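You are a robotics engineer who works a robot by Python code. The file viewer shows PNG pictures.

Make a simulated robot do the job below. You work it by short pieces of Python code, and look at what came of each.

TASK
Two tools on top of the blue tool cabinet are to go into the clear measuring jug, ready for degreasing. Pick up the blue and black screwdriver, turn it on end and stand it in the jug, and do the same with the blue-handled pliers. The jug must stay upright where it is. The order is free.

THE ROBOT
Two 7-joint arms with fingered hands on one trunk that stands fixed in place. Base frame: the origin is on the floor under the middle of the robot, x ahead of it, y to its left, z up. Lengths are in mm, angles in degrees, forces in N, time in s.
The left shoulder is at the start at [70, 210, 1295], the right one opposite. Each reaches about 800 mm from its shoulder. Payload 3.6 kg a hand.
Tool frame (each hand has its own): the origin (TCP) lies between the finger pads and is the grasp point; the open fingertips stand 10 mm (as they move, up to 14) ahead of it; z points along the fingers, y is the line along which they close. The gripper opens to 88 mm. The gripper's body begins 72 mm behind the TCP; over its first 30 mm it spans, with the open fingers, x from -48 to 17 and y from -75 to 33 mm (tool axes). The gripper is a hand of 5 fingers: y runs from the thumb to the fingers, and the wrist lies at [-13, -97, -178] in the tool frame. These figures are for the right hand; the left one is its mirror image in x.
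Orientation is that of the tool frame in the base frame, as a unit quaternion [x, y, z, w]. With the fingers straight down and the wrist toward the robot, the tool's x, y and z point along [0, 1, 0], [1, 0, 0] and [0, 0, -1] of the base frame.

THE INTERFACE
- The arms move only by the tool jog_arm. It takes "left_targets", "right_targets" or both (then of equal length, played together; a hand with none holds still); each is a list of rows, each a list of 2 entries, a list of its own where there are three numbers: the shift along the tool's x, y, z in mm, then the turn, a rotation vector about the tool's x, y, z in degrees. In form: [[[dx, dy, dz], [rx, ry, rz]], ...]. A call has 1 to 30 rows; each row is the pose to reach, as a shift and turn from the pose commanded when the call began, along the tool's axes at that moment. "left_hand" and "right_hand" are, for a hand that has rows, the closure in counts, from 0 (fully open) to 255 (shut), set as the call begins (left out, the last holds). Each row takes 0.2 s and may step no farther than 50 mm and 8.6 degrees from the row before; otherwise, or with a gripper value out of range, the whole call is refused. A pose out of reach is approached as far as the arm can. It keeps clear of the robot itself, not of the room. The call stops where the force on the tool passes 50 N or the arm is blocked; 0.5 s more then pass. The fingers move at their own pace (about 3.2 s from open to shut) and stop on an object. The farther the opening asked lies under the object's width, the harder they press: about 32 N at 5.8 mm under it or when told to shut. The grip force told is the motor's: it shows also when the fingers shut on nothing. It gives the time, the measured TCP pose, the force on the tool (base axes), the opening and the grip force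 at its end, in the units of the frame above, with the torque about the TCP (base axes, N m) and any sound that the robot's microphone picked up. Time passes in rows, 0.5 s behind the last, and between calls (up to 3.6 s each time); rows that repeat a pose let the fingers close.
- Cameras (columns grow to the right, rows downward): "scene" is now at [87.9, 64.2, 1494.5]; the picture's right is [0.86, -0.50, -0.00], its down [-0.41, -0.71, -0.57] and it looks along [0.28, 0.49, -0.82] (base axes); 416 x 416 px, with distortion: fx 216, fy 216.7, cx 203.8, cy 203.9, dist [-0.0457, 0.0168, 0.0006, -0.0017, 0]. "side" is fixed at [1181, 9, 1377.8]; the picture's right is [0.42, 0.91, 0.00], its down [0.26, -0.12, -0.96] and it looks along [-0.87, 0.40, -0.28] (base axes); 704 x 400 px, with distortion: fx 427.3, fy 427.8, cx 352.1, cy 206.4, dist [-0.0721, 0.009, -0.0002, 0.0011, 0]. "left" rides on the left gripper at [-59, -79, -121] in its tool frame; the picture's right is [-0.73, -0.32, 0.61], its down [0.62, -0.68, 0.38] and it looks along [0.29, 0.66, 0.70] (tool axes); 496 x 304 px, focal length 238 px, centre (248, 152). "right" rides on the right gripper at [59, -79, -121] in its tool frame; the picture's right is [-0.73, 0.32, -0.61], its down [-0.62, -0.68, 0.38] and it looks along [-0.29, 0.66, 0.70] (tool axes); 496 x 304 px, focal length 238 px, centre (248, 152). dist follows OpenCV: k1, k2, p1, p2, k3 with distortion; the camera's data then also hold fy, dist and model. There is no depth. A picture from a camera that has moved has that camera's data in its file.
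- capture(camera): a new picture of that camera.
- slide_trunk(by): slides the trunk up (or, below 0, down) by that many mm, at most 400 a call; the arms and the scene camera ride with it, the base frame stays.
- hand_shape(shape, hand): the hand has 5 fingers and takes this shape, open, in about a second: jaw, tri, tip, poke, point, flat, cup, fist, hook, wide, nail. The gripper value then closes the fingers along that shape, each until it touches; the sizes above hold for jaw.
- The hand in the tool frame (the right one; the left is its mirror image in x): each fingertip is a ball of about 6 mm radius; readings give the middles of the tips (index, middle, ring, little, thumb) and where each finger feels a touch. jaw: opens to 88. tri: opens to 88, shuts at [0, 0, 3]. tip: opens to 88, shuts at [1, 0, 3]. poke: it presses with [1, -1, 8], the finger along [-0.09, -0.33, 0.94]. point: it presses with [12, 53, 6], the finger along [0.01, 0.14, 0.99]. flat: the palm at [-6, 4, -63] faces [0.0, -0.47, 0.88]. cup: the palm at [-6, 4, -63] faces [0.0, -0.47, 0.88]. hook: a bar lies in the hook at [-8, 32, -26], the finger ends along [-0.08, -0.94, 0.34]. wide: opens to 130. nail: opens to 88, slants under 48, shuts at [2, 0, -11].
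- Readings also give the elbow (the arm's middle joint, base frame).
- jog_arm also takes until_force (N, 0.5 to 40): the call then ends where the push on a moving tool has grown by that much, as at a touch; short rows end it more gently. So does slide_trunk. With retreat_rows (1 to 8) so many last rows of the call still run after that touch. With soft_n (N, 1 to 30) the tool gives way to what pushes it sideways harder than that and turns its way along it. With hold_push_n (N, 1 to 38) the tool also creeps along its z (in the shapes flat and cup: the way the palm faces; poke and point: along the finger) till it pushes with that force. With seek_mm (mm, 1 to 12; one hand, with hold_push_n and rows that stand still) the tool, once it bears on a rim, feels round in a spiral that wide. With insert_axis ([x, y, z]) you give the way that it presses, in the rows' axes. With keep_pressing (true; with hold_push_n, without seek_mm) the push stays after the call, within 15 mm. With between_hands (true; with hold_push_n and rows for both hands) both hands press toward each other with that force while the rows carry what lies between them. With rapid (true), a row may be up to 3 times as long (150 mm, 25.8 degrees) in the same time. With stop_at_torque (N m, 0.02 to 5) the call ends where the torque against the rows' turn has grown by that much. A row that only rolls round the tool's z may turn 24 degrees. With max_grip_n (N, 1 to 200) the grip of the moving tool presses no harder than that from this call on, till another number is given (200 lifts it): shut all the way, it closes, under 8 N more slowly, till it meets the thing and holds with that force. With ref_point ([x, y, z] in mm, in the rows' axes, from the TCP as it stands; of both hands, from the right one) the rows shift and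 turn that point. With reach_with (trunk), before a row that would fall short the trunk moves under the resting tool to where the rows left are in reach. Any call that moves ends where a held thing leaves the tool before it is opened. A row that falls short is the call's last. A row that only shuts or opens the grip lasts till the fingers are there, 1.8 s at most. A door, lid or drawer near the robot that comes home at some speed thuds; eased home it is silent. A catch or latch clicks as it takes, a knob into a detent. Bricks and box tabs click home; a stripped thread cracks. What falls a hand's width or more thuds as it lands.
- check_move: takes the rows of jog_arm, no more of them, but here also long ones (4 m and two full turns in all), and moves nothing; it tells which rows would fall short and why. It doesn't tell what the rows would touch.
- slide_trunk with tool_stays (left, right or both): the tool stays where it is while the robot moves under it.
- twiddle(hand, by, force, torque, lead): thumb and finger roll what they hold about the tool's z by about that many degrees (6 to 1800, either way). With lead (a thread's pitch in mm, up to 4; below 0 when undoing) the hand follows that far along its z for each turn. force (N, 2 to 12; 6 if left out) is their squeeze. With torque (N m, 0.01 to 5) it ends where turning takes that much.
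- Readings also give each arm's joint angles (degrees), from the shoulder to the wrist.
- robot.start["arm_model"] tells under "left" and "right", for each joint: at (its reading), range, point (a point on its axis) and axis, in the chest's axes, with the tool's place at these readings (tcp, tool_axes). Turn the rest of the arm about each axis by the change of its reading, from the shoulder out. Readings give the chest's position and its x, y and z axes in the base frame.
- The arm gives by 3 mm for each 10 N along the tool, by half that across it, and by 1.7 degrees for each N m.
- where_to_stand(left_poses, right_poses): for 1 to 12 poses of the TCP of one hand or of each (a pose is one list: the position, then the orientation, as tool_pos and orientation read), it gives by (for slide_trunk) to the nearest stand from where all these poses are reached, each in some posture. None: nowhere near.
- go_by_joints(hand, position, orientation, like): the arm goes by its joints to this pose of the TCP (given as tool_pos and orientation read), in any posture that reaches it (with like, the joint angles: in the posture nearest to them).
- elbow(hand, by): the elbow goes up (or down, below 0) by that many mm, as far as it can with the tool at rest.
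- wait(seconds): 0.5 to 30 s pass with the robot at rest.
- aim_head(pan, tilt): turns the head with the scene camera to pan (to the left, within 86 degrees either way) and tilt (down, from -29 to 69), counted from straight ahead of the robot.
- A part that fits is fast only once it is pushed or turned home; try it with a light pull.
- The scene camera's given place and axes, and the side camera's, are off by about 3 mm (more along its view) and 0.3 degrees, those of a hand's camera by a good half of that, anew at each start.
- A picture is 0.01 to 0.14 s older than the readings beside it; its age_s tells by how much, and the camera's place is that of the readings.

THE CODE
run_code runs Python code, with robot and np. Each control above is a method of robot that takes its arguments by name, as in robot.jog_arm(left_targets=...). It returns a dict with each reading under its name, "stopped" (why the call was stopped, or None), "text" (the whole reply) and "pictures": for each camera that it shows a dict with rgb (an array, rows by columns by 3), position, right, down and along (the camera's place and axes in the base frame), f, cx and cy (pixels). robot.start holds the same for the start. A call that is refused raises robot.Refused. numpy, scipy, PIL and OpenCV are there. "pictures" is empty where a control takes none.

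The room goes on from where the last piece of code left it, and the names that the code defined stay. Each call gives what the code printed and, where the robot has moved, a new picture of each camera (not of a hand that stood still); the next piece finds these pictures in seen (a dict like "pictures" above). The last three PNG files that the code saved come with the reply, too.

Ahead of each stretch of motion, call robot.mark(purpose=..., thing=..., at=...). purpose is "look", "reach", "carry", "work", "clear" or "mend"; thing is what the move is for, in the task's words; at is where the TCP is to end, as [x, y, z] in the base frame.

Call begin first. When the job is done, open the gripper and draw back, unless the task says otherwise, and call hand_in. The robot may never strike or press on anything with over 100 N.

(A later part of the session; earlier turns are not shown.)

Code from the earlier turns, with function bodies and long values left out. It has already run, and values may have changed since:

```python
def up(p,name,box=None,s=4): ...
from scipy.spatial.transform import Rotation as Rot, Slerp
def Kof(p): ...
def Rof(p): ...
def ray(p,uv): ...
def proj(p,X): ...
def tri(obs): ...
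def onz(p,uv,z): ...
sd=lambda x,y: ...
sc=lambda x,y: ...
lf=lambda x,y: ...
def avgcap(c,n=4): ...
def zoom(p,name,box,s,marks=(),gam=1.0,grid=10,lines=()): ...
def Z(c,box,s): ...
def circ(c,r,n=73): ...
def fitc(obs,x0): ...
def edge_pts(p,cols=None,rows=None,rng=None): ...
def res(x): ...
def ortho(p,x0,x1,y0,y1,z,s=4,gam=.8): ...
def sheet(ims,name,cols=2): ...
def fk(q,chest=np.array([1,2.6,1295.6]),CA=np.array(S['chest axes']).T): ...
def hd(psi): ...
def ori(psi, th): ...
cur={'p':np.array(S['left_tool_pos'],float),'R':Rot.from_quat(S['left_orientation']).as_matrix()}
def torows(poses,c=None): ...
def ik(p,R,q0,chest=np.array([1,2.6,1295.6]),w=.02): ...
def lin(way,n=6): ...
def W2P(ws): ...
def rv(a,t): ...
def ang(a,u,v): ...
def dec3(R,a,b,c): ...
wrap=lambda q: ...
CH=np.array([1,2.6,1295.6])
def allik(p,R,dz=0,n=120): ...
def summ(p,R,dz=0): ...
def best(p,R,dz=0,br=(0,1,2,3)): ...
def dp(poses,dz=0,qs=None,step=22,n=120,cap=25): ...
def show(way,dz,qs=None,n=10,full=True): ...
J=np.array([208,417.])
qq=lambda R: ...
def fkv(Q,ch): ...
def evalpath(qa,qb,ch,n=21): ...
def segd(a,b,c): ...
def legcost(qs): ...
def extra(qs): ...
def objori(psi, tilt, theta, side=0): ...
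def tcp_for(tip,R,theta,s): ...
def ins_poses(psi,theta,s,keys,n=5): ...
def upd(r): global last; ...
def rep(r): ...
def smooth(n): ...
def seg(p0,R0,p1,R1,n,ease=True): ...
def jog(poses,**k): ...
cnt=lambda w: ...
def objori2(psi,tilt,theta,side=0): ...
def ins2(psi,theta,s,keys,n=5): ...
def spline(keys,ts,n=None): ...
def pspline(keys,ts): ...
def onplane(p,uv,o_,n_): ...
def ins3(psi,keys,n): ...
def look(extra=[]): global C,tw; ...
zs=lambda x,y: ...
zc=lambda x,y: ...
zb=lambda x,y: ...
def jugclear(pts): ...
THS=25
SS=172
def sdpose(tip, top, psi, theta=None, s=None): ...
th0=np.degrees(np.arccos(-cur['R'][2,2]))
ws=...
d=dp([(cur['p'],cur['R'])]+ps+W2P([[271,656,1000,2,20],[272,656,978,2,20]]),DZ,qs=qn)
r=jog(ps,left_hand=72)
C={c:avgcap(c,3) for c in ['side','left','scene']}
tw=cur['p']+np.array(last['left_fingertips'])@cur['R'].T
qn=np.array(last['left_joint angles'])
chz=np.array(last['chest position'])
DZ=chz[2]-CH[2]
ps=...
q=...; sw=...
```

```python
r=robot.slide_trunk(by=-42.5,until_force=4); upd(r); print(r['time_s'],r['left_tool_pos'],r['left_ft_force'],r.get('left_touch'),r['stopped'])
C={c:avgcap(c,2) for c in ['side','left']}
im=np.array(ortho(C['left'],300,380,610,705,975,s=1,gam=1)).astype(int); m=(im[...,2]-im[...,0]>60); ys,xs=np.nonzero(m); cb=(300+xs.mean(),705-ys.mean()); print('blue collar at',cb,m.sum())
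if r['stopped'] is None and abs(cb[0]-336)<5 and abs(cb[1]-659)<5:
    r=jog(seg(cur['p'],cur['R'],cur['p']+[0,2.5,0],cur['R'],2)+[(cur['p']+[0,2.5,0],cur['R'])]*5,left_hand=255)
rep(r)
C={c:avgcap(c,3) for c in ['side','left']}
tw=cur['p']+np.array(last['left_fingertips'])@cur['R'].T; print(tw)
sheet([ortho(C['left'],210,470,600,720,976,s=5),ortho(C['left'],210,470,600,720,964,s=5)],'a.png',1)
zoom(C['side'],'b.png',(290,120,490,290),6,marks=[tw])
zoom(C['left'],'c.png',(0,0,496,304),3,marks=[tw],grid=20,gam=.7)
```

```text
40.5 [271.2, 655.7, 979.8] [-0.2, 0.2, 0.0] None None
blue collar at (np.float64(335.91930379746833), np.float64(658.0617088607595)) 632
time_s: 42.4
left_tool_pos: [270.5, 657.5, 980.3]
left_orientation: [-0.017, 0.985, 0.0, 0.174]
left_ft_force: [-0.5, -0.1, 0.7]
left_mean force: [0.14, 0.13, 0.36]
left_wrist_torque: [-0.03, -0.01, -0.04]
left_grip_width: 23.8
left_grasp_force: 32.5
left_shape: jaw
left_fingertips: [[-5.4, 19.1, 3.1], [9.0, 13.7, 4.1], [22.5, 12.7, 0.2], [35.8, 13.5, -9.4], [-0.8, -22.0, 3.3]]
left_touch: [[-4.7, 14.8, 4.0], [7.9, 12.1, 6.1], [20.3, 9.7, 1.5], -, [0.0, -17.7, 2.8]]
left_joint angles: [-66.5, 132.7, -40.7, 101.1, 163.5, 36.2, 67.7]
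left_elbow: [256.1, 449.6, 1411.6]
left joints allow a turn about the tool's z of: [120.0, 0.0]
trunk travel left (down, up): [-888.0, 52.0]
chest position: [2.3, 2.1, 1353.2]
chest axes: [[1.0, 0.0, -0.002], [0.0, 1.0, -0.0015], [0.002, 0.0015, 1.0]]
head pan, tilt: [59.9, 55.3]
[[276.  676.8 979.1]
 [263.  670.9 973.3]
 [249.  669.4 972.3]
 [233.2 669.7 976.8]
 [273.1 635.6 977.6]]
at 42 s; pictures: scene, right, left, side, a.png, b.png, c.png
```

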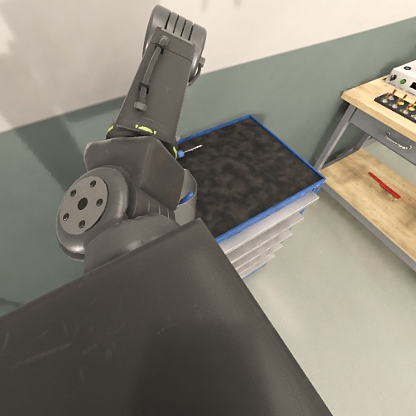

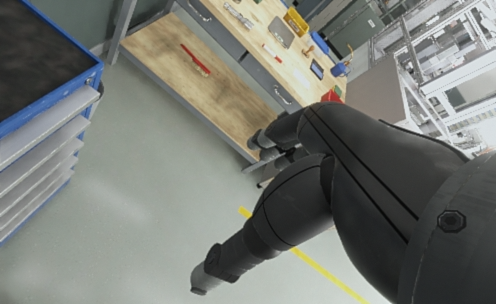

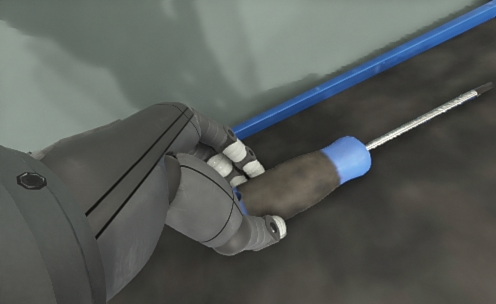

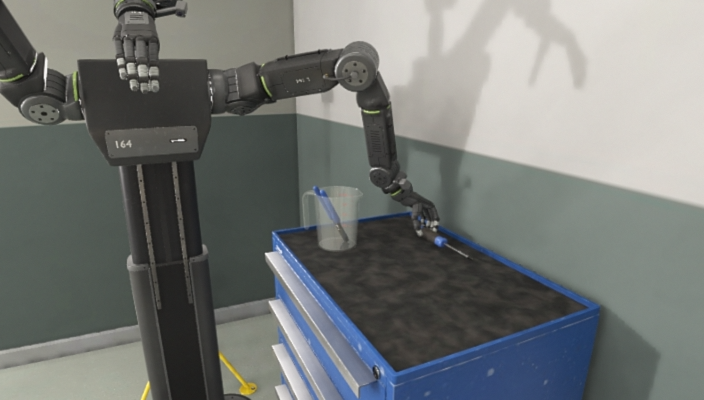

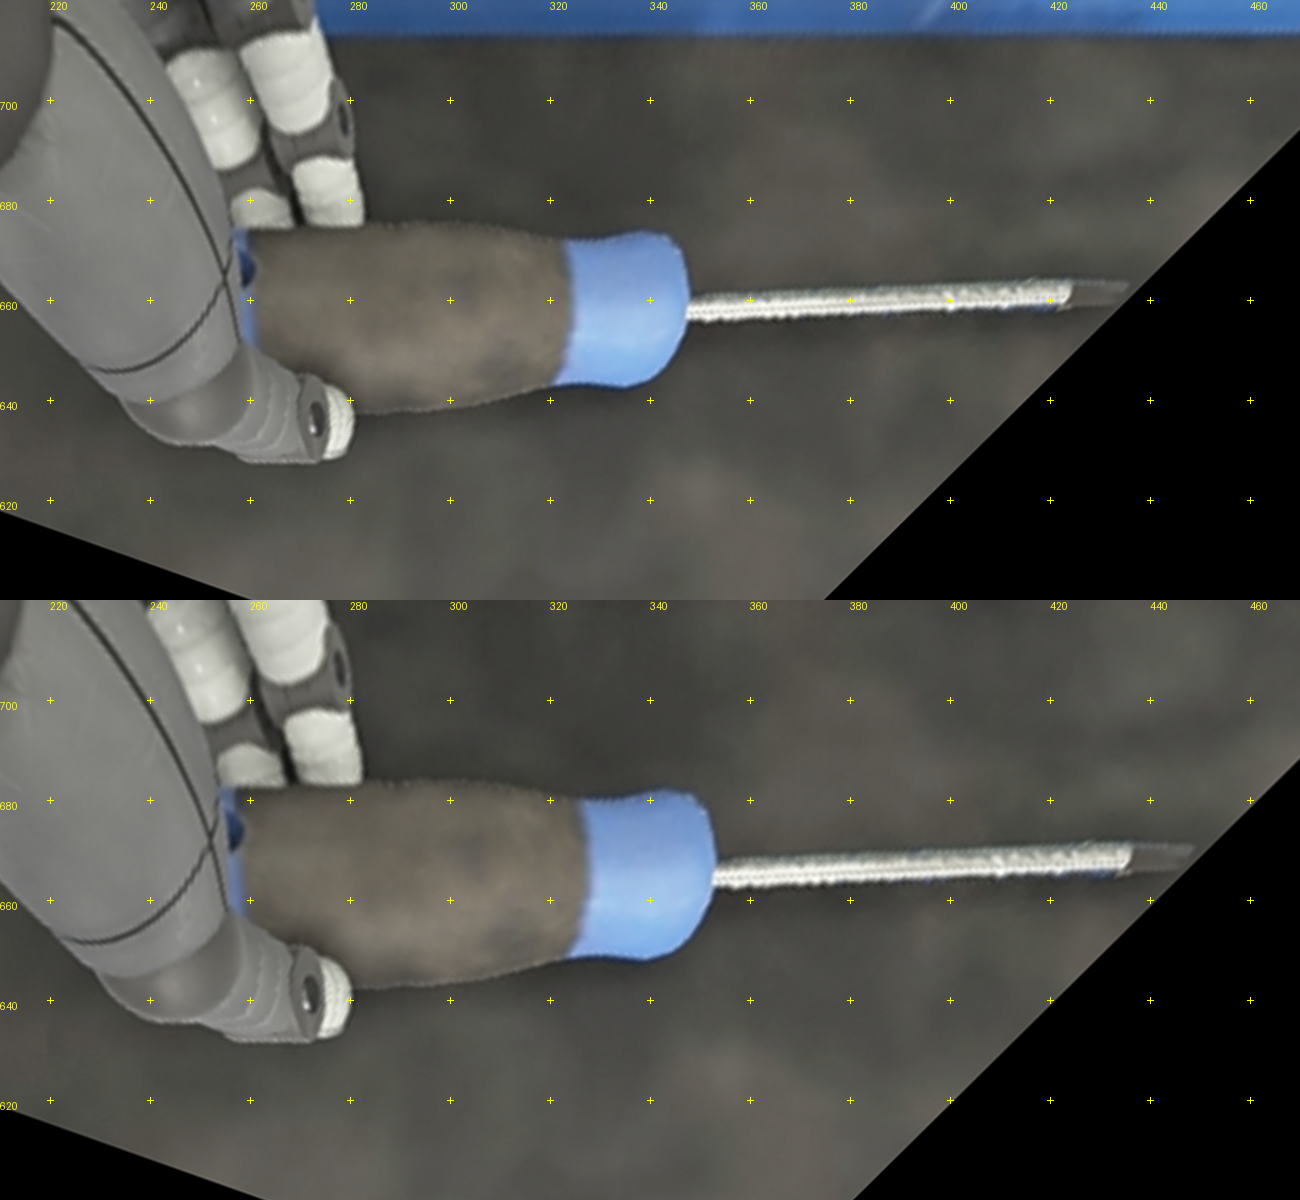

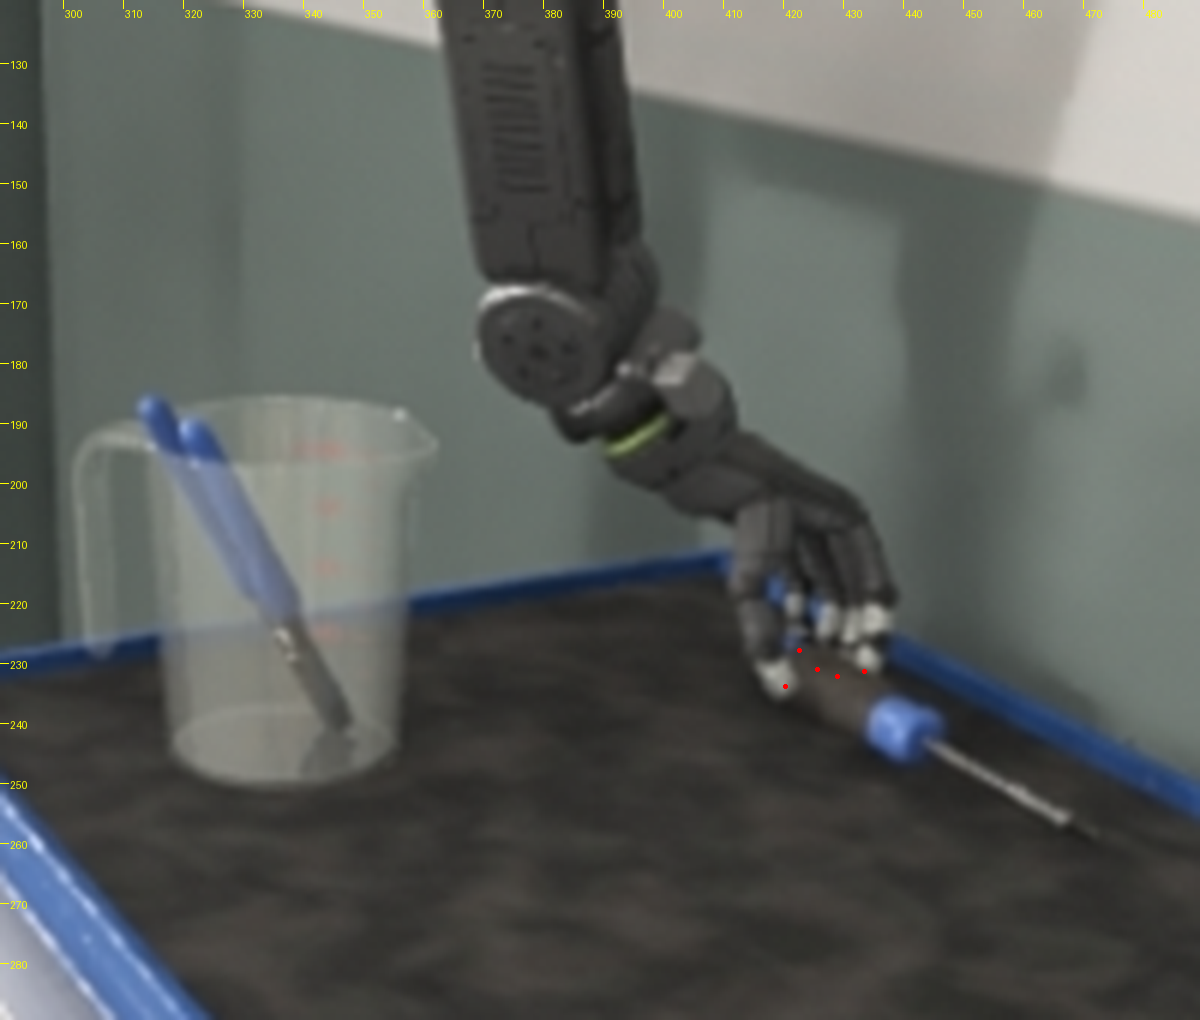

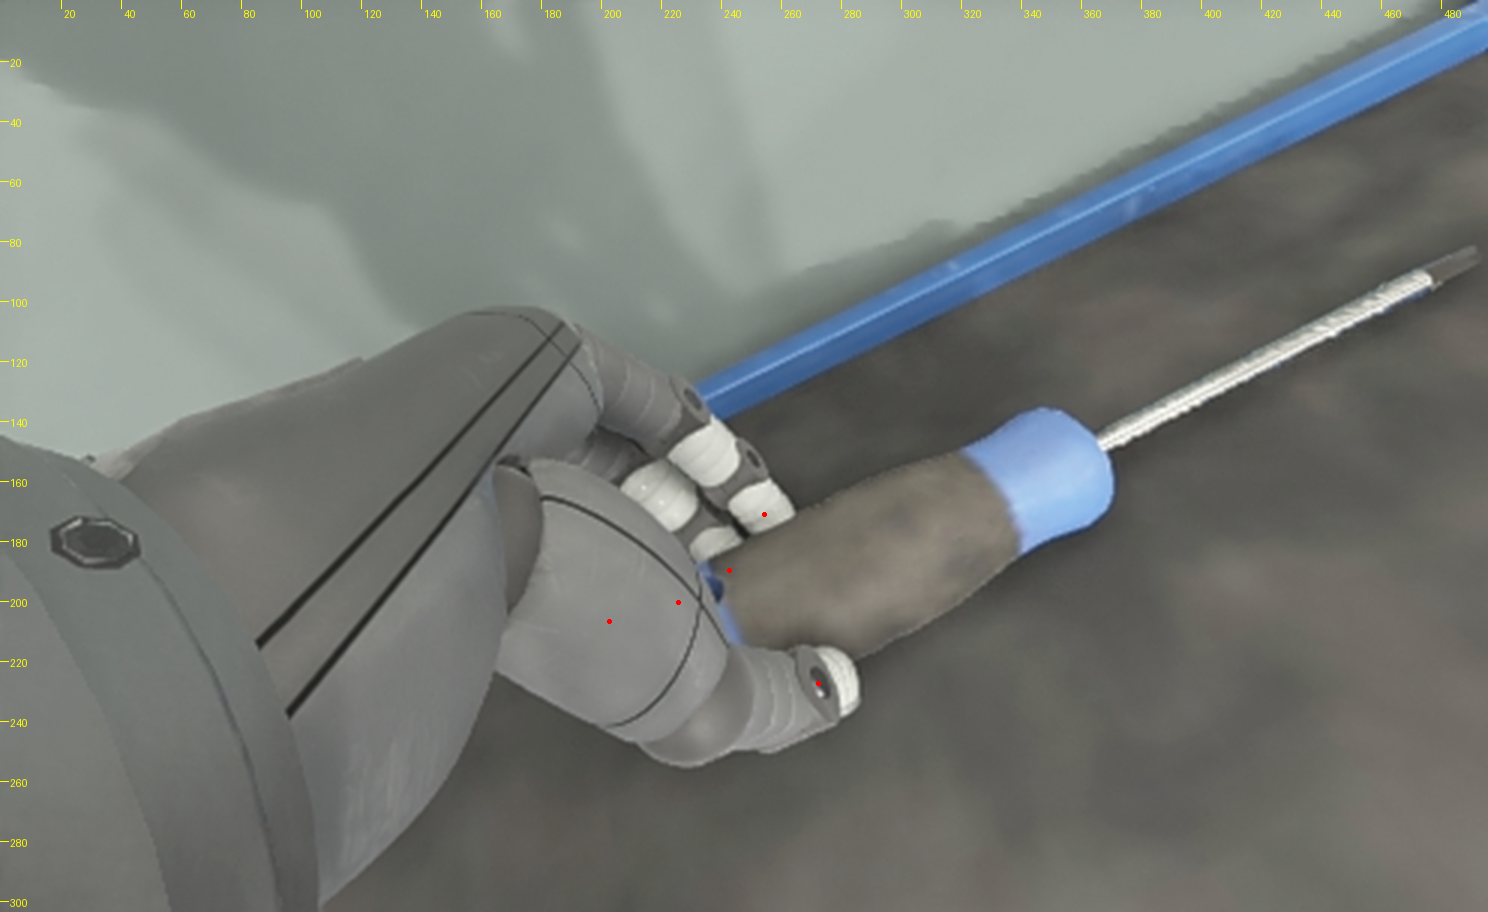

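```python
G1=C['left']
tipT=cur['R'].T@(np.array([446,670,964.])-cur['p']); cenT=cur['R'].T@(np.array([272,655.5,976.5])-cur['p']); aT=(tipT-cenT)/np.linalg.norm(tipT-cenT); print(tipT,cenT,aT)
robot.mark(purpose='carry',thing='blue and black screwdriver',at=[232,447,1128])
r=robot.slide_trunk(by=47); upd(r); rep(r)
qn=np.array(last['left_joint angles']); chz=np.array(last['chest position']); DZ=chz[2]-CH[2]
def frm(a,y):
    y=y-a*(a@y); y=y/np.linalg.norm(y); return np.array([a,y,np.cross(a,y)]).T
def sdp(k,psi):
    k=np.array(k,float); a=-np.array([k[3],k[4],143.]); a/=np.linalg.norm(a)
    R=frm(a,hd(psi+90))@frm(aT,np.array([0,1.,0])).T; return k[:3]-R@tipT,R
top=sdp((200,438,1140,75,18),176); sw,q,mg,el=allik(*top,DZ,72)
for s_ in (-30,-60):
    k=np.argmin(abs(sw-s_)); qt=q[3,k]; print(top[0],qt.round(),mg[3,k].round(),np.round(evalpath(qn,qt,chz)))
    t=np.linspace(0,1,11)[:,None]; T,M,pts_=fkv(qn*(1-t)+qt*t,chz); print(np.c_[T,T+M@tipT,pts_[5]].round())
```

```text
[-159.6    6.7   75.5] [-0.  -2.   4.1] [-0.9  0.   0.4]
time_s: 43.8
left_tool_pos: [272.9, 657.0, 1026.7]
left_orientation: [-0.017, 0.985, -0.001, 0.173]
left_ft_force: [0.1, -0.6, -1.5]
left_wrist_torque: [0.0, 0.07, 0.04]
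left_grip_width: 17.2
left_grasp_force: 32.4
left_shape: jaw
left_fingertips: [[-0.1, 19.3, 3.0], [12.3, 12.8, 3.7], [23.5, 9.7, -1.1], [35.7, 11.0, -10.1], [-5.5, -18.1, 1.9]]
left_touch: [[-0.3, 17.5, 3.5], [8.6, 12.1, 8.7], [21.9, 7.6, -0.2], -, [-4.0, -15.1, 3.0]]
left_joint angles: [-66.4, 133.0, -41.0, 101.2, 163.4, 36.1, 68.0]
left_elbow: [257.1, 448.5, 1456.6]
trunk travel left (down, up): [-935.0, 5.0]
chest position: [2.7, 1.9, 1398.2]
chest axes: [[1.0, 0.0, -0.0025], [0.0, 1.0, -0.0019], [0.0025, 0.0019, 1.0]]
head pan, tilt: [59.9, 55.3]
[ 278.3  455.7 1297.4] [ 18. 143. -68. 114.  19.  67.   3.] 4.0 [ 119.  440.  184.  657. 1029.]
[[ 271.  657. 1029.  447.  669. 1013.  202.  558. 1192.]
 [ 319.  636. 1059.  489.  591. 1043.  220.  560. 1219.]
 [ 356.  612. 1094.  503.  516. 1076.  233.  562. 1248.]
 [ 380.  586. 1131.  492.  451. 1106.  241.  563. 1277.]
 [ 393.  559. 1168.  461.  401. 1130.  245.  565. 1306.]
 [ 395.  534. 1203.  417.  368. 1146.  244.  566. 1334.]
 [ 386.  511. 1234.  368.  354. 1155.  238.  567. 1361.]
 [ 368.  490. 1259.  317.  357. 1156.  228.  567. 1385.]
 [ 344.  474. 1279.  271.  374. 1152.  215.  567. 1405.]
 [ 314.  462. 1292.  232.  402. 1147.  200.  567. 1423.]
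 [ 280.  455. 1297.  202.  437. 1140.  182.  566. 1436.]]
[ 278.3  455.7 1297.4] [ 48. 134. -71. 114.  -8.  65.  31.] 13.0 [ 134.  486.  188.  657. 1029.]
[[ 271.  657. 1029.  447.  669. 1013.  202.  558. 1192.]
 [ 331.  632. 1068.  502.  588. 1063.  223.  561. 1225.]
 [ 374.  602. 1113.  523.  507. 1117.  238.  564. 1259.]
 [ 401.  570. 1161.  513.  434. 1167.  245.  566. 1292.]
 [ 410.  537. 1207.  477.  374. 1206.  247.  568. 1323.]
 [ 405.  507. 1247.  424.  332. 1227.  243.  569. 1352.]
 [ 387.  481. 1278.  363.  312. 1230.  235.  570. 1378.]
 [ 362.  461. 1298.  305.  314. 1218.  223.  570. 1399.]
 [ 333.  450. 1307.  255.  338. 1194.  210.  569. 1415.]
 [ 304.  448. 1306.  220.  380. 1166.  196.  568. 1428.]
 [ 280.  455. 1297.  202.  437. 1140.  182.  566. 1436.]]
at 44 s; pictures: scene, right, left, side
```

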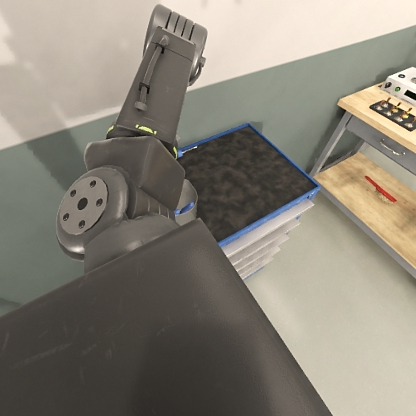

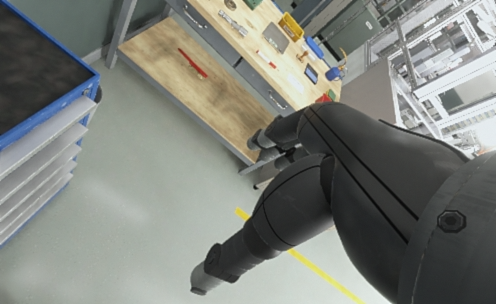

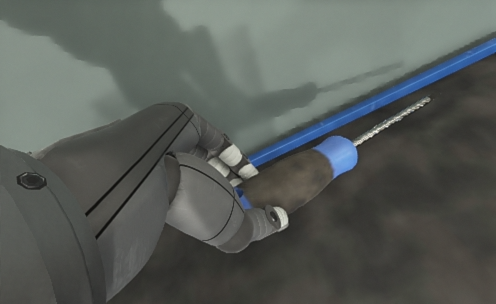

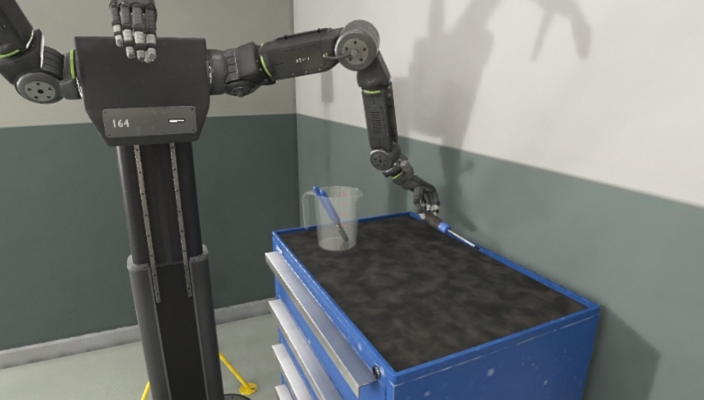

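```python
C={c:avgcap(c,3) for c in ['side','left','scene']}
tw=cur['p']+np.array(last['left_fingertips'])@cur['R'].T; print(tw)
print(np.abs(C['left']['rgb'].astype(float)-seen['left']['rgb']).mean())
zoom(C['side'],'b.png',(395,170,505,270),11,marks=[tw],gam=.7)
zoom(C['left'],'c.png',(180,70,460,270),5,marks=[tw],grid=20,gam=.7)
```

```text
[[ 273.4  676.3 1023.8]
 [ 262.2  669.4 1018.9]
 [ 250.1  665.9 1019.7]
 [ 235.6  666.7 1023.9]
 [ 279.3  639.1 1026.9]]
1.2710897707979627
at 44 s; pictures: b.png, c.png
```

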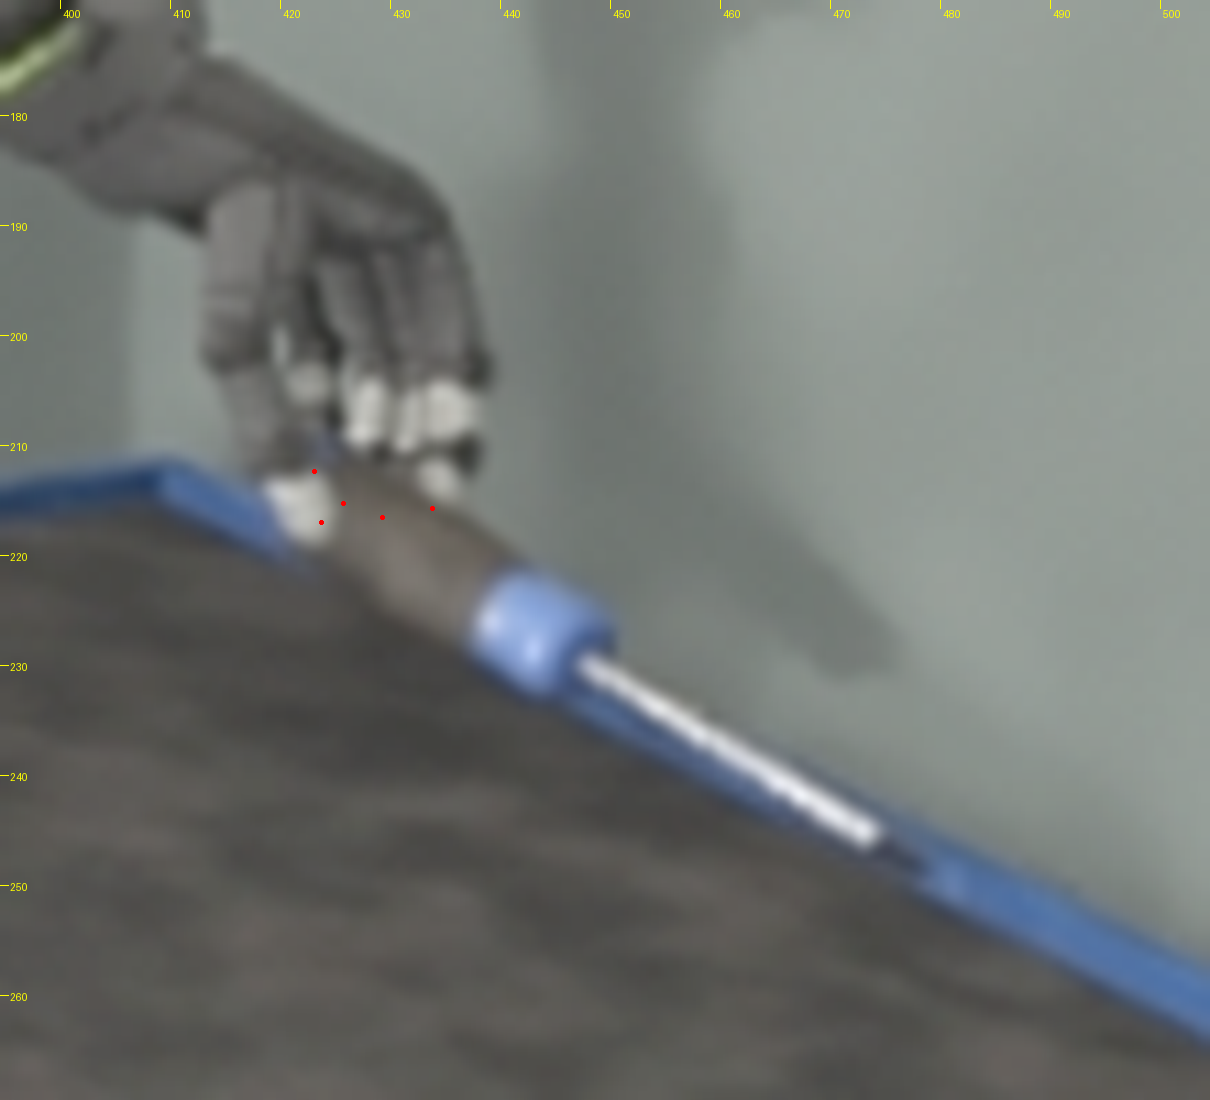

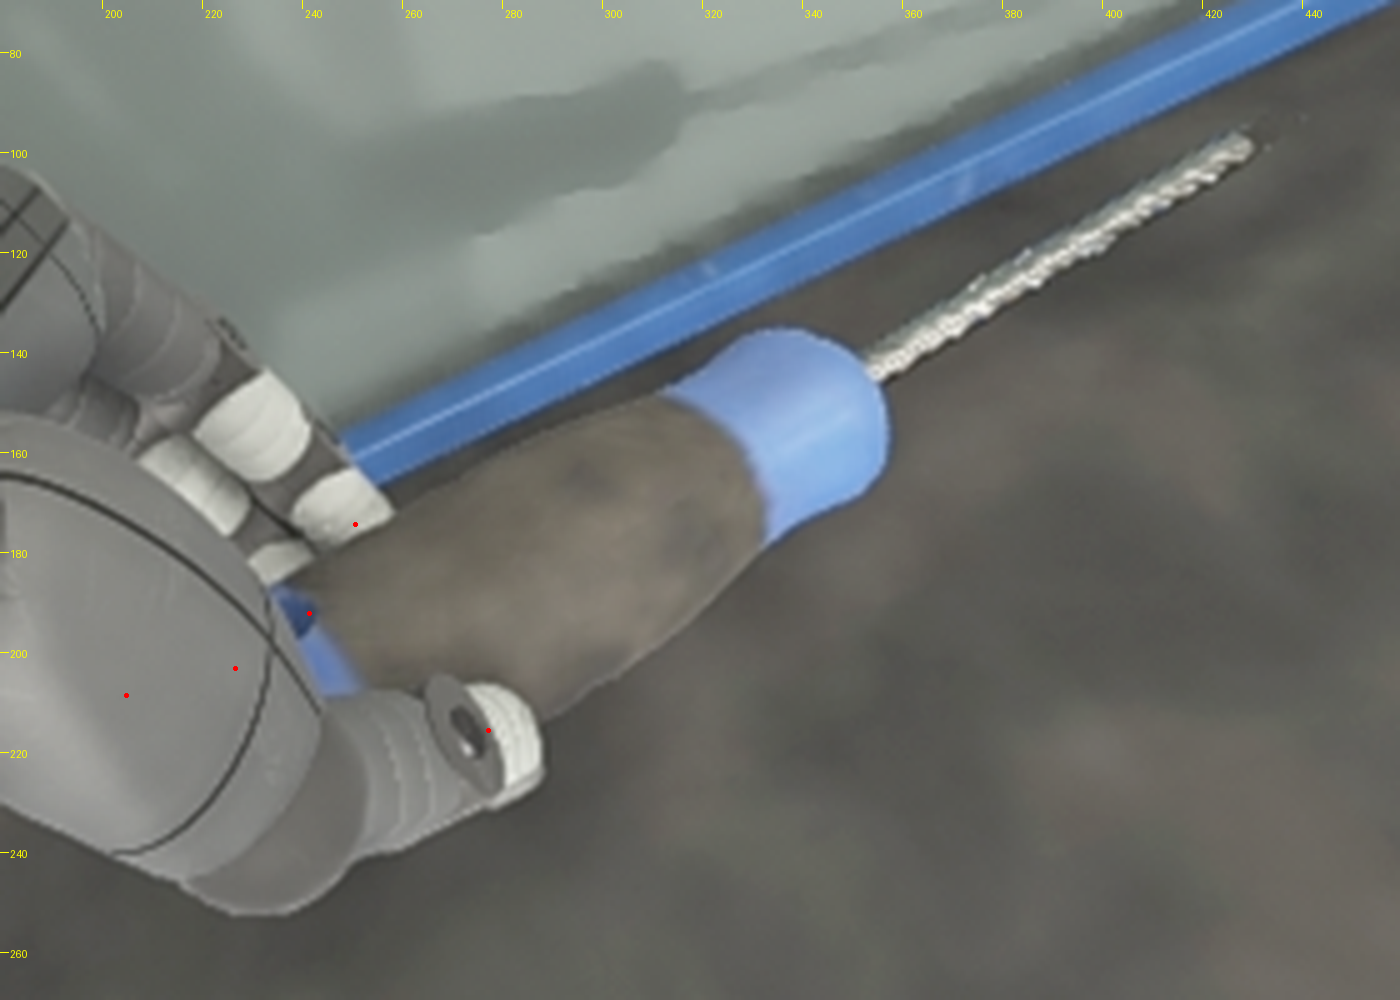

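```python
zs=lambda x,y:(C['side'],(395+x/11-.5+.8,170+y/11-.5+.5)); zl=lambda x,y:(C['left'],(180+x/5-.5-1,70+y/5-.5))
c1,e1=tri([zs(583,661),zl(870,371)]); c2,e2=tri([zs(877,838),zl(1250,141)]); print(c1,e1,c2,e2)
a=(c2-c1)/np.linalg.norm(c2-c1); tip=c2+14*a; cen=c1-72*a; print(a,tip,cen)
tipT=cur['R'].T@(tip-cur['p']); aT=cur['R'].T@a; cenT=cur['R'].T@(cen-cur['p']); print(tipT,aT.round(3).tolist(),cenT)
for t in last['left_fingertips']:
    d=np.array(t)-cenT; f=frm(aT,np.array([0,1.,0])); print(f.T@d)
for psi in (165,175,185,195,205):
    for dx,dy in ((30,10),(50,15),(75,18)):
        K=[(200,438,1140,dx,dy),(188,442,1045,(dx+44)/2-5,(dy+5)/2),(182,443,963,44,5)]
        ps=[sdp(k,psi) for k in [np.array(K[0],float)]+lin(K,4)]
        d=dp(ps,DZ); print(psi,dx,dy,None if d is None else (round(d[0]),round(min(x[1] for x in d[1])),d[1][0][0].round(),d[1][-1][0].round()))
```

```text
[ 347.9  671.5 1008.3] [array([ 0.6, -0.4]), array([0.3, 2.5])] [428.5 692.5 989.3] [array([ 0.5, -0.4]), array([0.2, 1.9])]
[ 0.9  0.2 -0.2] [441.7 696.  986.2] [ 280.   653.7 1024.3]
[-146.1   33.7   95.8] [-0.819, 0.217, 0.531] [-5.7 -3.5  4.7]
[-0.5 23.5 -1.6]
[-11.7  19.4  -9. ]
[-24.1  18.9 -11. ]
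[-38.6  23.5 -10.1]
[ -4.8 -13.8   2.2]
165 30 10 (8, 7, array([ 60., 140., -74., 118., -17.,  74.,  20.]), array([ 55., 124., -98., 115., -23.,  53.,   2.]))
165 50 15 (6, 8, array([ 41., 138., -67., 113.,  -8.,  73.,  16.]), array([ 50., 124., -96., 115., -20.,  52.,  -1.]))
165 75 18 (6, 9, array([ 23., 137., -58., 109.,  -1.,  72.,  17.]), array([ 41., 123., -92., 115., -13.,  51.,  -7.]))
175 30 10 (16, 6, array([ 83., 140., -77., 123., -34.,  74.,  44.]), array([  75.,  131., -107.,  121.,  -42.,   50.,   24.]))
175 50 15 (7, 11, array([ 64., 135., -70., 119., -26.,  69.,  42.]), array([  64.,  129., -103.,  121.,  -32.,   45.,   15.]))
175 75 18 (6, 14, array([ 42., 133., -61., 114., -18.,  66.,  40.]), array([  68.,  129., -105.,  121.,  -35.,   47.,   18.]))
185 30 10 (24, 2, array([167.,  15.,  96., 129.,  50.,  79., -43.]), array([150.,  42., 112., 127.,  67.,  58., -67.]))
185 50 15 (12, 7, array([ 78., 136., -72., 124., -40.,  68.,  61.]), array([  71.,  133., -107.,  127.,  -45.,   39.,   31.]))
185 75 18 (7, 12, array([ 60., 130., -64., 120., -36.,  65.,  62.]), array([  71.,  133., -107.,  127.,  -45.,   39.,   31.]))
195 30 10 (19, 5, array([164.,  10.,  95., 134.,  58.,  76., -42.]), array([148.,  40., 112., 133.,  81.,  58., -72.]))
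195 50 15 (13, 7, array([160.,   9., 101., 130.,  58.,  74., -32.]), array([148.,  40., 112., 133.,  81.,  58., -72.]))
195 75 18 (10, 11, array([158.,   9., 109., 125.,  54.,  70., -19.]), array([148.,  40., 112., 133.,  81.,  58., -72.]))
205 30 10 (69, 2, array([159.,   6.,  93., 140.,  67.,  76., -42.]), array([144.,  38., 114., 138.,  95.,  60., -77.]))
205 50 15 (38, 4, array([159.,   4., 101., 135.,  65.,  70., -30.]), array([144.,  38., 114., 138.,  95.,  60., -77.]))
205 75 18 (24, 5, array([ 78., 127., -67., 129., -61.,  67.,  95.]), array([  75.,  137., -110.,  138.,  -81.,   24.,   75.]))
at 44 s; pictures: none, as the robot has not moved
```

```python
PSI=173
top=sdp((200,438,1148,68,16),PSI); sw,q,mg,el=allik(*top,DZ,72)
k=np.argmin(abs(sw+65)); qt=q[3,k]; ev=evalpath(qn,qt,chz); print(top[0],qt.round(),mg[3,k].round(),np.round(ev))
t=np.linspace(0,1,41)[:,None]; T,M,pts_=fkv(qn*(1-t)+qt*t,chz); tp=T+M@tipT; print(np.c_[T,tp][::4].round())
near=np.linalg.norm(tp[:,:2]-J,axis=1)<110
ok=tp[:,1].max()<705 and tp[:,2].min()>980 and tp[near,2].min()>1143 and ev[0]<170 and mg[3,k]>6 and tp[:,1].min()>300
print(ok)
if ok:
    r=robot.go_by_joints(hand='left',position=top[0].tolist(),orientation=qq(top[1]),like=qt.tolist()); upd(r); rep(r); look([tipT,cenT])
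```

```text
[ 274.9  451.  1308.8] [ 49. 133. -62. 115. -20.  69.  40.] 12.0 [ 152.  548.  201.  657. 1029.]
[[ 271.  657. 1029.  440.  696.  990.]
 [ 338.  625. 1067.  513.  605. 1042.]
 [ 388.  587. 1115.  548.  511. 1105.]
 [ 417.  545. 1167.  545.  421. 1167.]
 [ 427.  504. 1217.  509.  347. 1216.]
 [ 417.  468. 1260.  449.  293. 1244.]
 [ 394.  439. 1292.  379.  267. 1249.]
 [ 363.  421. 1311.  311.  270. 1234.]
 [ 330.  417. 1318.  255.  302. 1204.]
 [ 300.  427. 1315.  219.  360. 1172.]
 [ 277.  450. 1309.  202.  437. 1148.]]
False
at 44 s; pictures: none, as the robot has not moved
```

```python
cands=[]
for s_ in (-40,-45,-50,-55):
    k=np.argmin(abs(sw-s_)); qt=q[3,k]; ev=evalpath(qn,qt,chz)
    T,M,pts_=fkv(qn*(1-t)+qt*t,chz); tp=T+M@tipT; near=np.linalg.norm(tp[:,:2]-J,axis=1)<110
    ok=tp[:,1].max()<705 and tp[:,2].min()>980 and tp[near,2].min()>1143 and ev[0]<170 and mg[3,k]>6 and tp[:,1].min()>285
    print(s_,qt.round(),mg[3,k].round(1),np.round(ev),tp[:,1].min().round(),tp[near,2].min().round(),ok)
    if ok: cands.append(qt)
if cands:
    r=robot.go_by_joints(hand='left',position=top[0].tolist(),orientation=qq(top[1]),like=cands[0].tolist()); upd(r); rep(r); look([tipT,cenT])
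```

```text
-40 [ 24. 143. -60. 115.   2.  66.  17.] 3.9 [ 141.  496.  195.  657. 1029.] 307.0 1148.0 False
-45 [ 29. 141. -60. 115.  -3.  66.  22.] 6.0 [ 144.  505.  196.  657. 1029.] 298.0 1148.0 False
-50 [ 34. 139. -60. 115.  -7.  66.  26.] 8.0 [ 146.  515.  197.  657. 1029.] 289.0 1148.0 True
-55 [ 38. 137. -61. 115. -12.  67.  31.] 10.1 [ 148.  525.  198.  657. 1029.] 280.0 1148.0 False
time_s: 47.7
left_tool_pos: [276.0, 452.1, 1308.3]
left_orientation: [0.956, -0.08, 0.283, -0.008]
left_ft_force: [0.2, -0.3, -1.1]
left_wrist_torque: [0.02, -0.05, 0.0]
left_grip_width: 14.9
left_grasp_force: 31.8
left_shape: jaw
left_fingertips: [[-7.8, 14.1, 3.3], [9.0, 15.1, 3.9], [23.6, 15.0, 1.4], [35.7, 11.0, -10.1], [7.4, -20.0, 1.9]]
left_touch: [[-6.4, 11.7, 3.9], [9.0, 12.0, 4.4], [21.7, 12.7, 2.6], -, [6.0, -16.6, 2.1]]
left_joint angles: [34.2, 139.3, -60.4, 115.0, -7.5, 66.5, 26.3]
left_elbow: [-41.5, 430.6, 1585.6]
trunk travel left (down, up): [-935.0, 5.0]
chest position: [0.9, 2.6, 1399.0]
chest axes: [[1.0, 0.0, -0.0015], [0.0, 1.0, -0.0016], [0.0015, 0.0016, 1.0]]
head pan, tilt: [59.9, 55.3]
[[ 269.2  439.3 1300.5]
 [ 283.3  435.7 1309. ]
 [ 294.1  433.5 1318.9]
 [ 298.4  435.9 1335.4]
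 [ 286.1  470.6 1311.9]
 [ 202.1  439.  1147. ]
 [ 274.3  456.4 1301.5]]
at 48 s; pictures: scene, left, side, a.png, b.png, c.png
```

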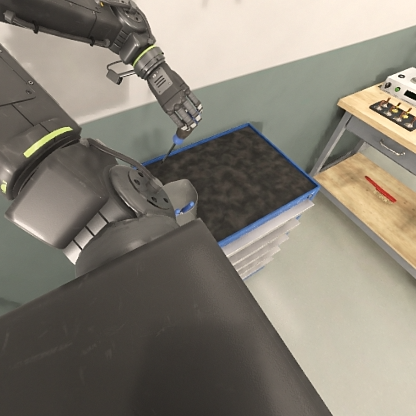

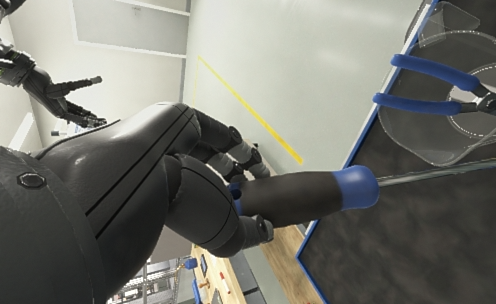

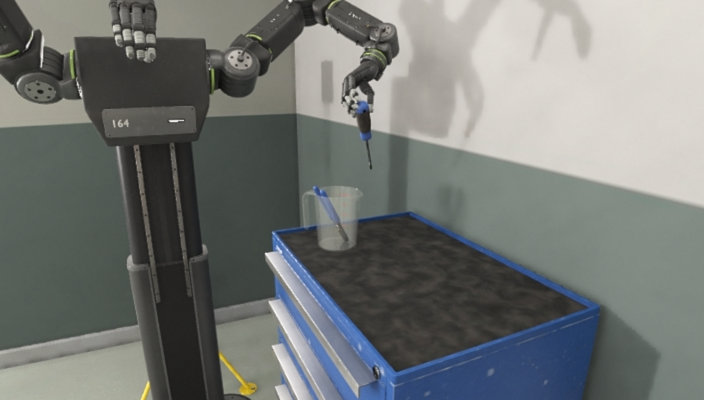

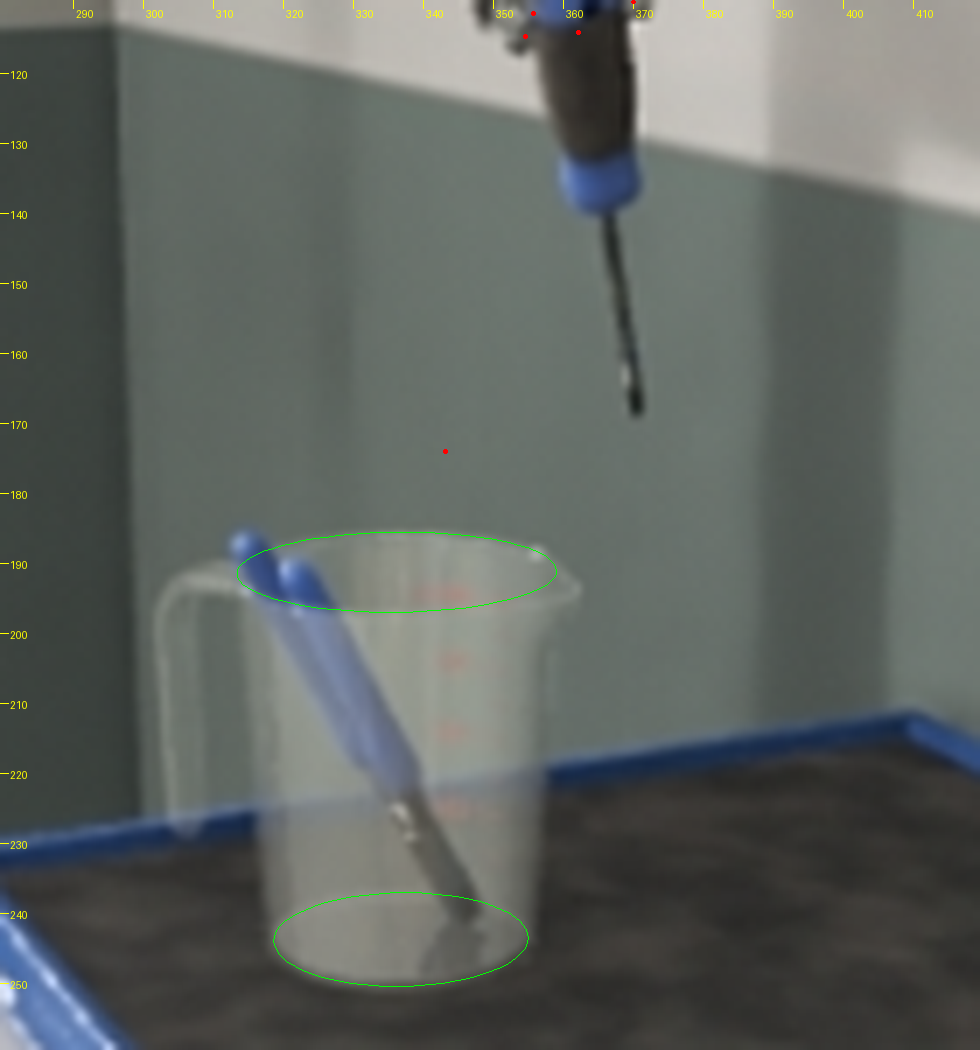

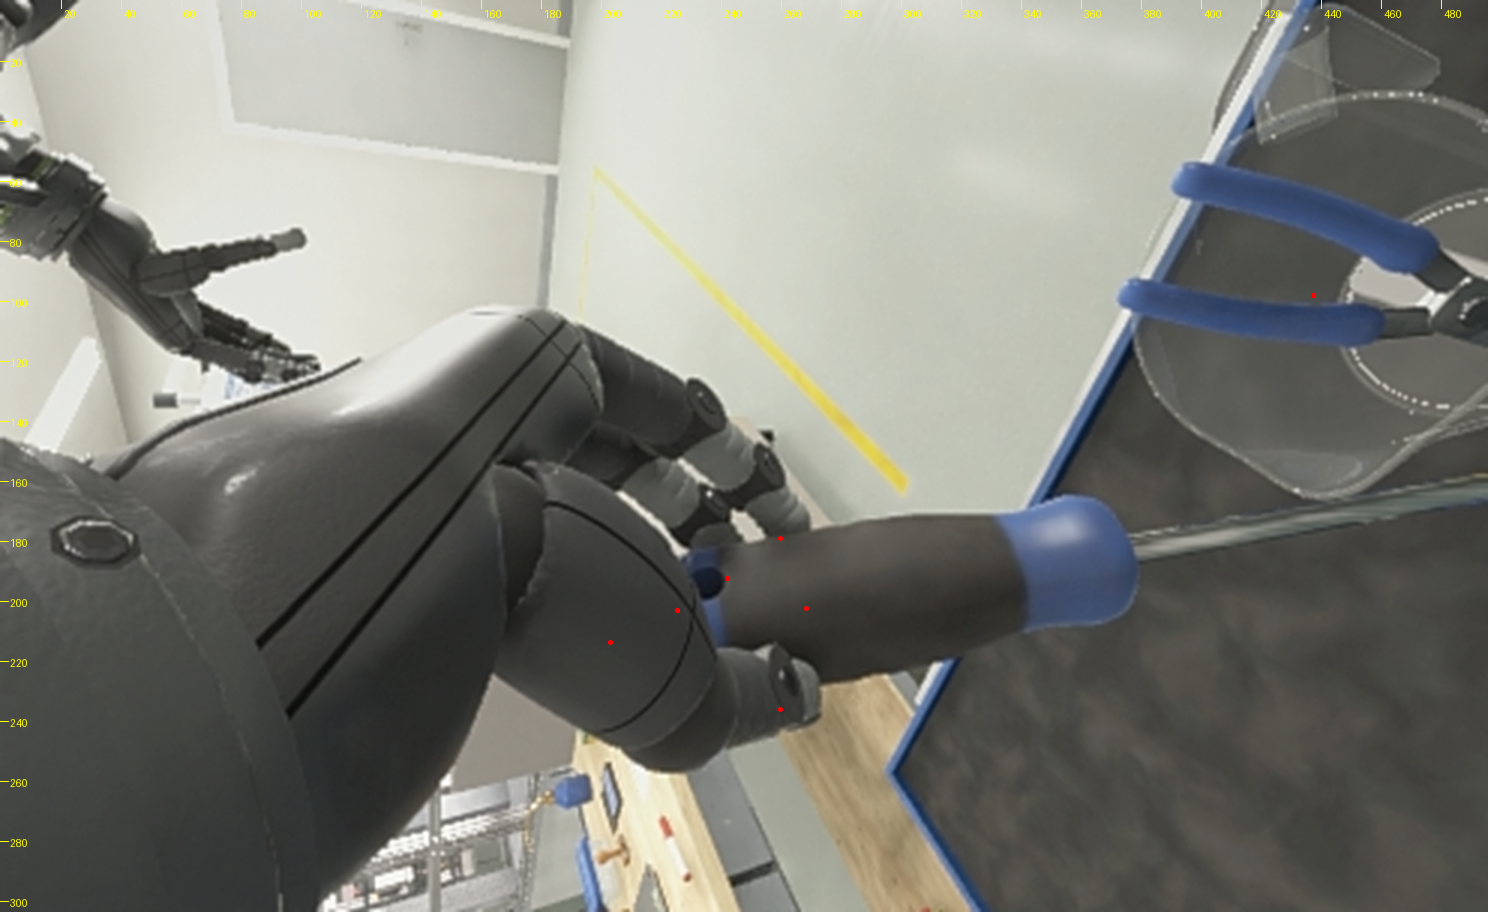

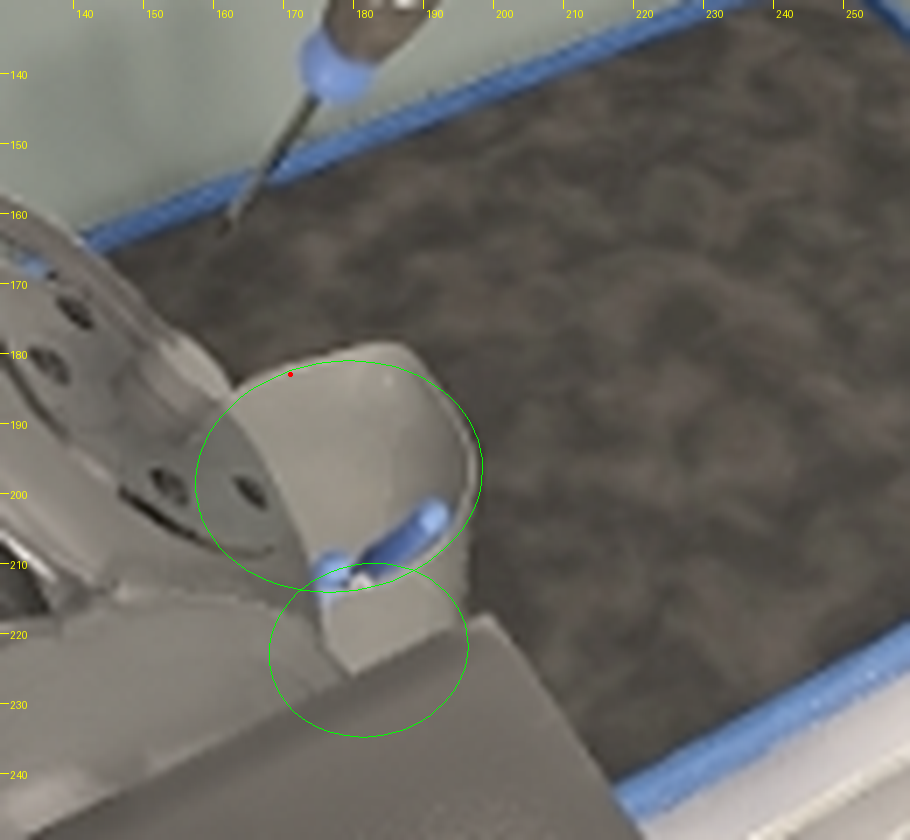

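```python
zs=lambda x,y:(C['side'],(280+x/7-.5,110+y/7-.5)); zc=lambda x,y:(C['scene'],(130+x/7-.5+1.3,130+y/7-.5+.3)); zl=lambda x,y:(C['left'],(x/3-.5-1,y/3-.5+1))
c1,e1=tri([zs(607,212),zc(317,97),zl(1130,548)]); c2,e2=tri([zs(637,417),zc(222,238)]); print(c1,e1,c2,e2,np.linalg.norm(c2-c1))
ft=np.array(last['left_fingertips']); mid=cur['p']+cur['R']@((ft[1]+ft[4])/2); print(mid,np.linalg.norm(c2-mid))
a=(c2-mid)/np.linalg.norm(c2-mid); print(a.round(3).tolist(),((c2-c1)/np.linalg.norm(c2-c1)).round(3).tolist())
tipT=cur['R'].T@(c2-cur['p']); aT=cur['R'].T@a; cenT=cur['R'].T@(mid-cur['p']); print(tipT,aT.round(3).tolist())
qn=np.array(last['left_joint angles']); chz=np.array(last['chest position']); DZ=chz[2]-CH[2]
print('heading of y',np.degrees(np.arctan2(cur['R'][1,1],cur['R'][0,1]))%360-90)
for psi in (155,165,175,185):
  for dy in (-10,5):
    K=[(204,444,1132,62,dy),(187,443,1050,50,dy/2+2),(181,442,963,45,5)]
    ins=[sdp(k,psi) for k in [np.array(K[0],float)]+lin(K,4)]
    ps=seg(cur['p'],cur['R'],*ins[0],6)+ins[1:]
    d=dp(ps,DZ); print(psi,dy,round(np.degrees(Rot.from_matrix(cur['R'].T@ins[0][1]).magnitude())),None if d is None else (round(d[0]),round(min(x[1] for x in d[1]))),robot.check_move(left_targets=torows(ps))['text'])
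```

```text
[ 248.7  478.  1237.1] [array([-1. ,  0.2]), array([ 0.6, -1. ]), array([ 4.2, -0.3])] [ 210.2  512.4 1153.9] [array([-0.3,  0.3]), array([-0.1, -0.4])] 97.94368410010392
[ 284.7  453.1 1310.4] 183.20357815898848
[-0.407, 0.324, -0.854] [-0.393, 0.352, -0.85]
[-147.2  -40.4   92.2] [-0.848, -0.207, 0.487]
heading of y 171.45233489369014
155 -10 22 (260, -3) left hand would fall short: row 6, 7, 8 (row 6: joint 6 at its end (1 is at the shoulder); short by 4.0 mm and 4.0 degrees; another posture of the arm reaches the last pose; with reach_with the robot looks for a place from which the rows are in reach)
left fingertips at the last pose, as now bent (base frame): [[216.0, 433.0, 1134.0], [230.0, 431.0, 1144.0], [239.0, 432.0, 1156.0], [244.0, 441.0, 1170.0], [238.0, 463.0, 1132.0]]
155 5 27 (885, -7) left hand would fall short: row 5, 6, 7, 8, 9, 10, 11, 12, 13 (row 5: joint 6 at its end (1 is at the shoulder); short by 4.0 mm and 6.0 degrees; another posture of the arm reaches the last pose; with reach_with the robot looks for a place from which the rows are in reach)
left fingertips at the last pose, as now bent (base frame): [[216.0, 433.0, 1134.0], [230.0, 431.0, 1144.0], [239.0, 432.0, 1156.0], [244.0, 441.0, 1170.0], [238.0, 463.0, 1132.0]]
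165 -10 17 (17, 7) every row is in reach
left fingertips at the last pose, as now bent (base frame): [[219.0, 430.0, 1133.0], [232.0, 430.0, 1143.0], [242.0, 433.0, 1155.0], [245.0, 441.0, 1169.0], [235.0, 464.0, 1133.0]]
165 5 22 (43, 2) every row is in reach
left fingertips at the last pose, as now bent (base frame): [[219.0, 430.0, 1133.0], [232.0, 430.0, 1143.0], [242.0, 433.0, 1155.0], [245.0, 441.0, 1169.0], [235.0, 464.0, 1133.0]]
175 -10 15 (8, 12) every row is in reach
left fingertips at the last pose, as now bent (base frame): [[222.0, 429.0, 1132.0], [235.0, 430.0, 1143.0], [244.0, 433.0, 1154.0], [246.0, 441.0, 1169.0], [232.0, 464.0, 1134.0]]
175 5 21 (7, 12) every row is in reach
left fingertips at the last pose, as now bent (base frame): [[222.0, 429.0, 1132.0], [235.0, 430.0, 1143.0], [244.0, 433.0, 1154.0], [246.0, 441.0, 1169.0], [232.0, 464.0, 1134.0]]
185 -10 19 (14, 9) every row is in reach
left fingertips at the last pose, as now bent (base frame): [[225.0, 427.0, 1131.0], [238.0, 430.0, 1142.0], [246.0, 434.0, 1154.0], [247.0, 442.0, 1169.0], [230.0, 464.0, 1135.0]]
185 5 24 (11, 10) every row is in reach
left fingertips at the last pose, as now bent (base frame): [[225.0, 427.0, 1131.0], [238.0, 430.0, 1142.0], [246.0, 434.0, 1154.0], [247.0, 442.0, 1169.0], [230.0, 464.0, 1135.0]]
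at 48 s; pictures: scene, side
```

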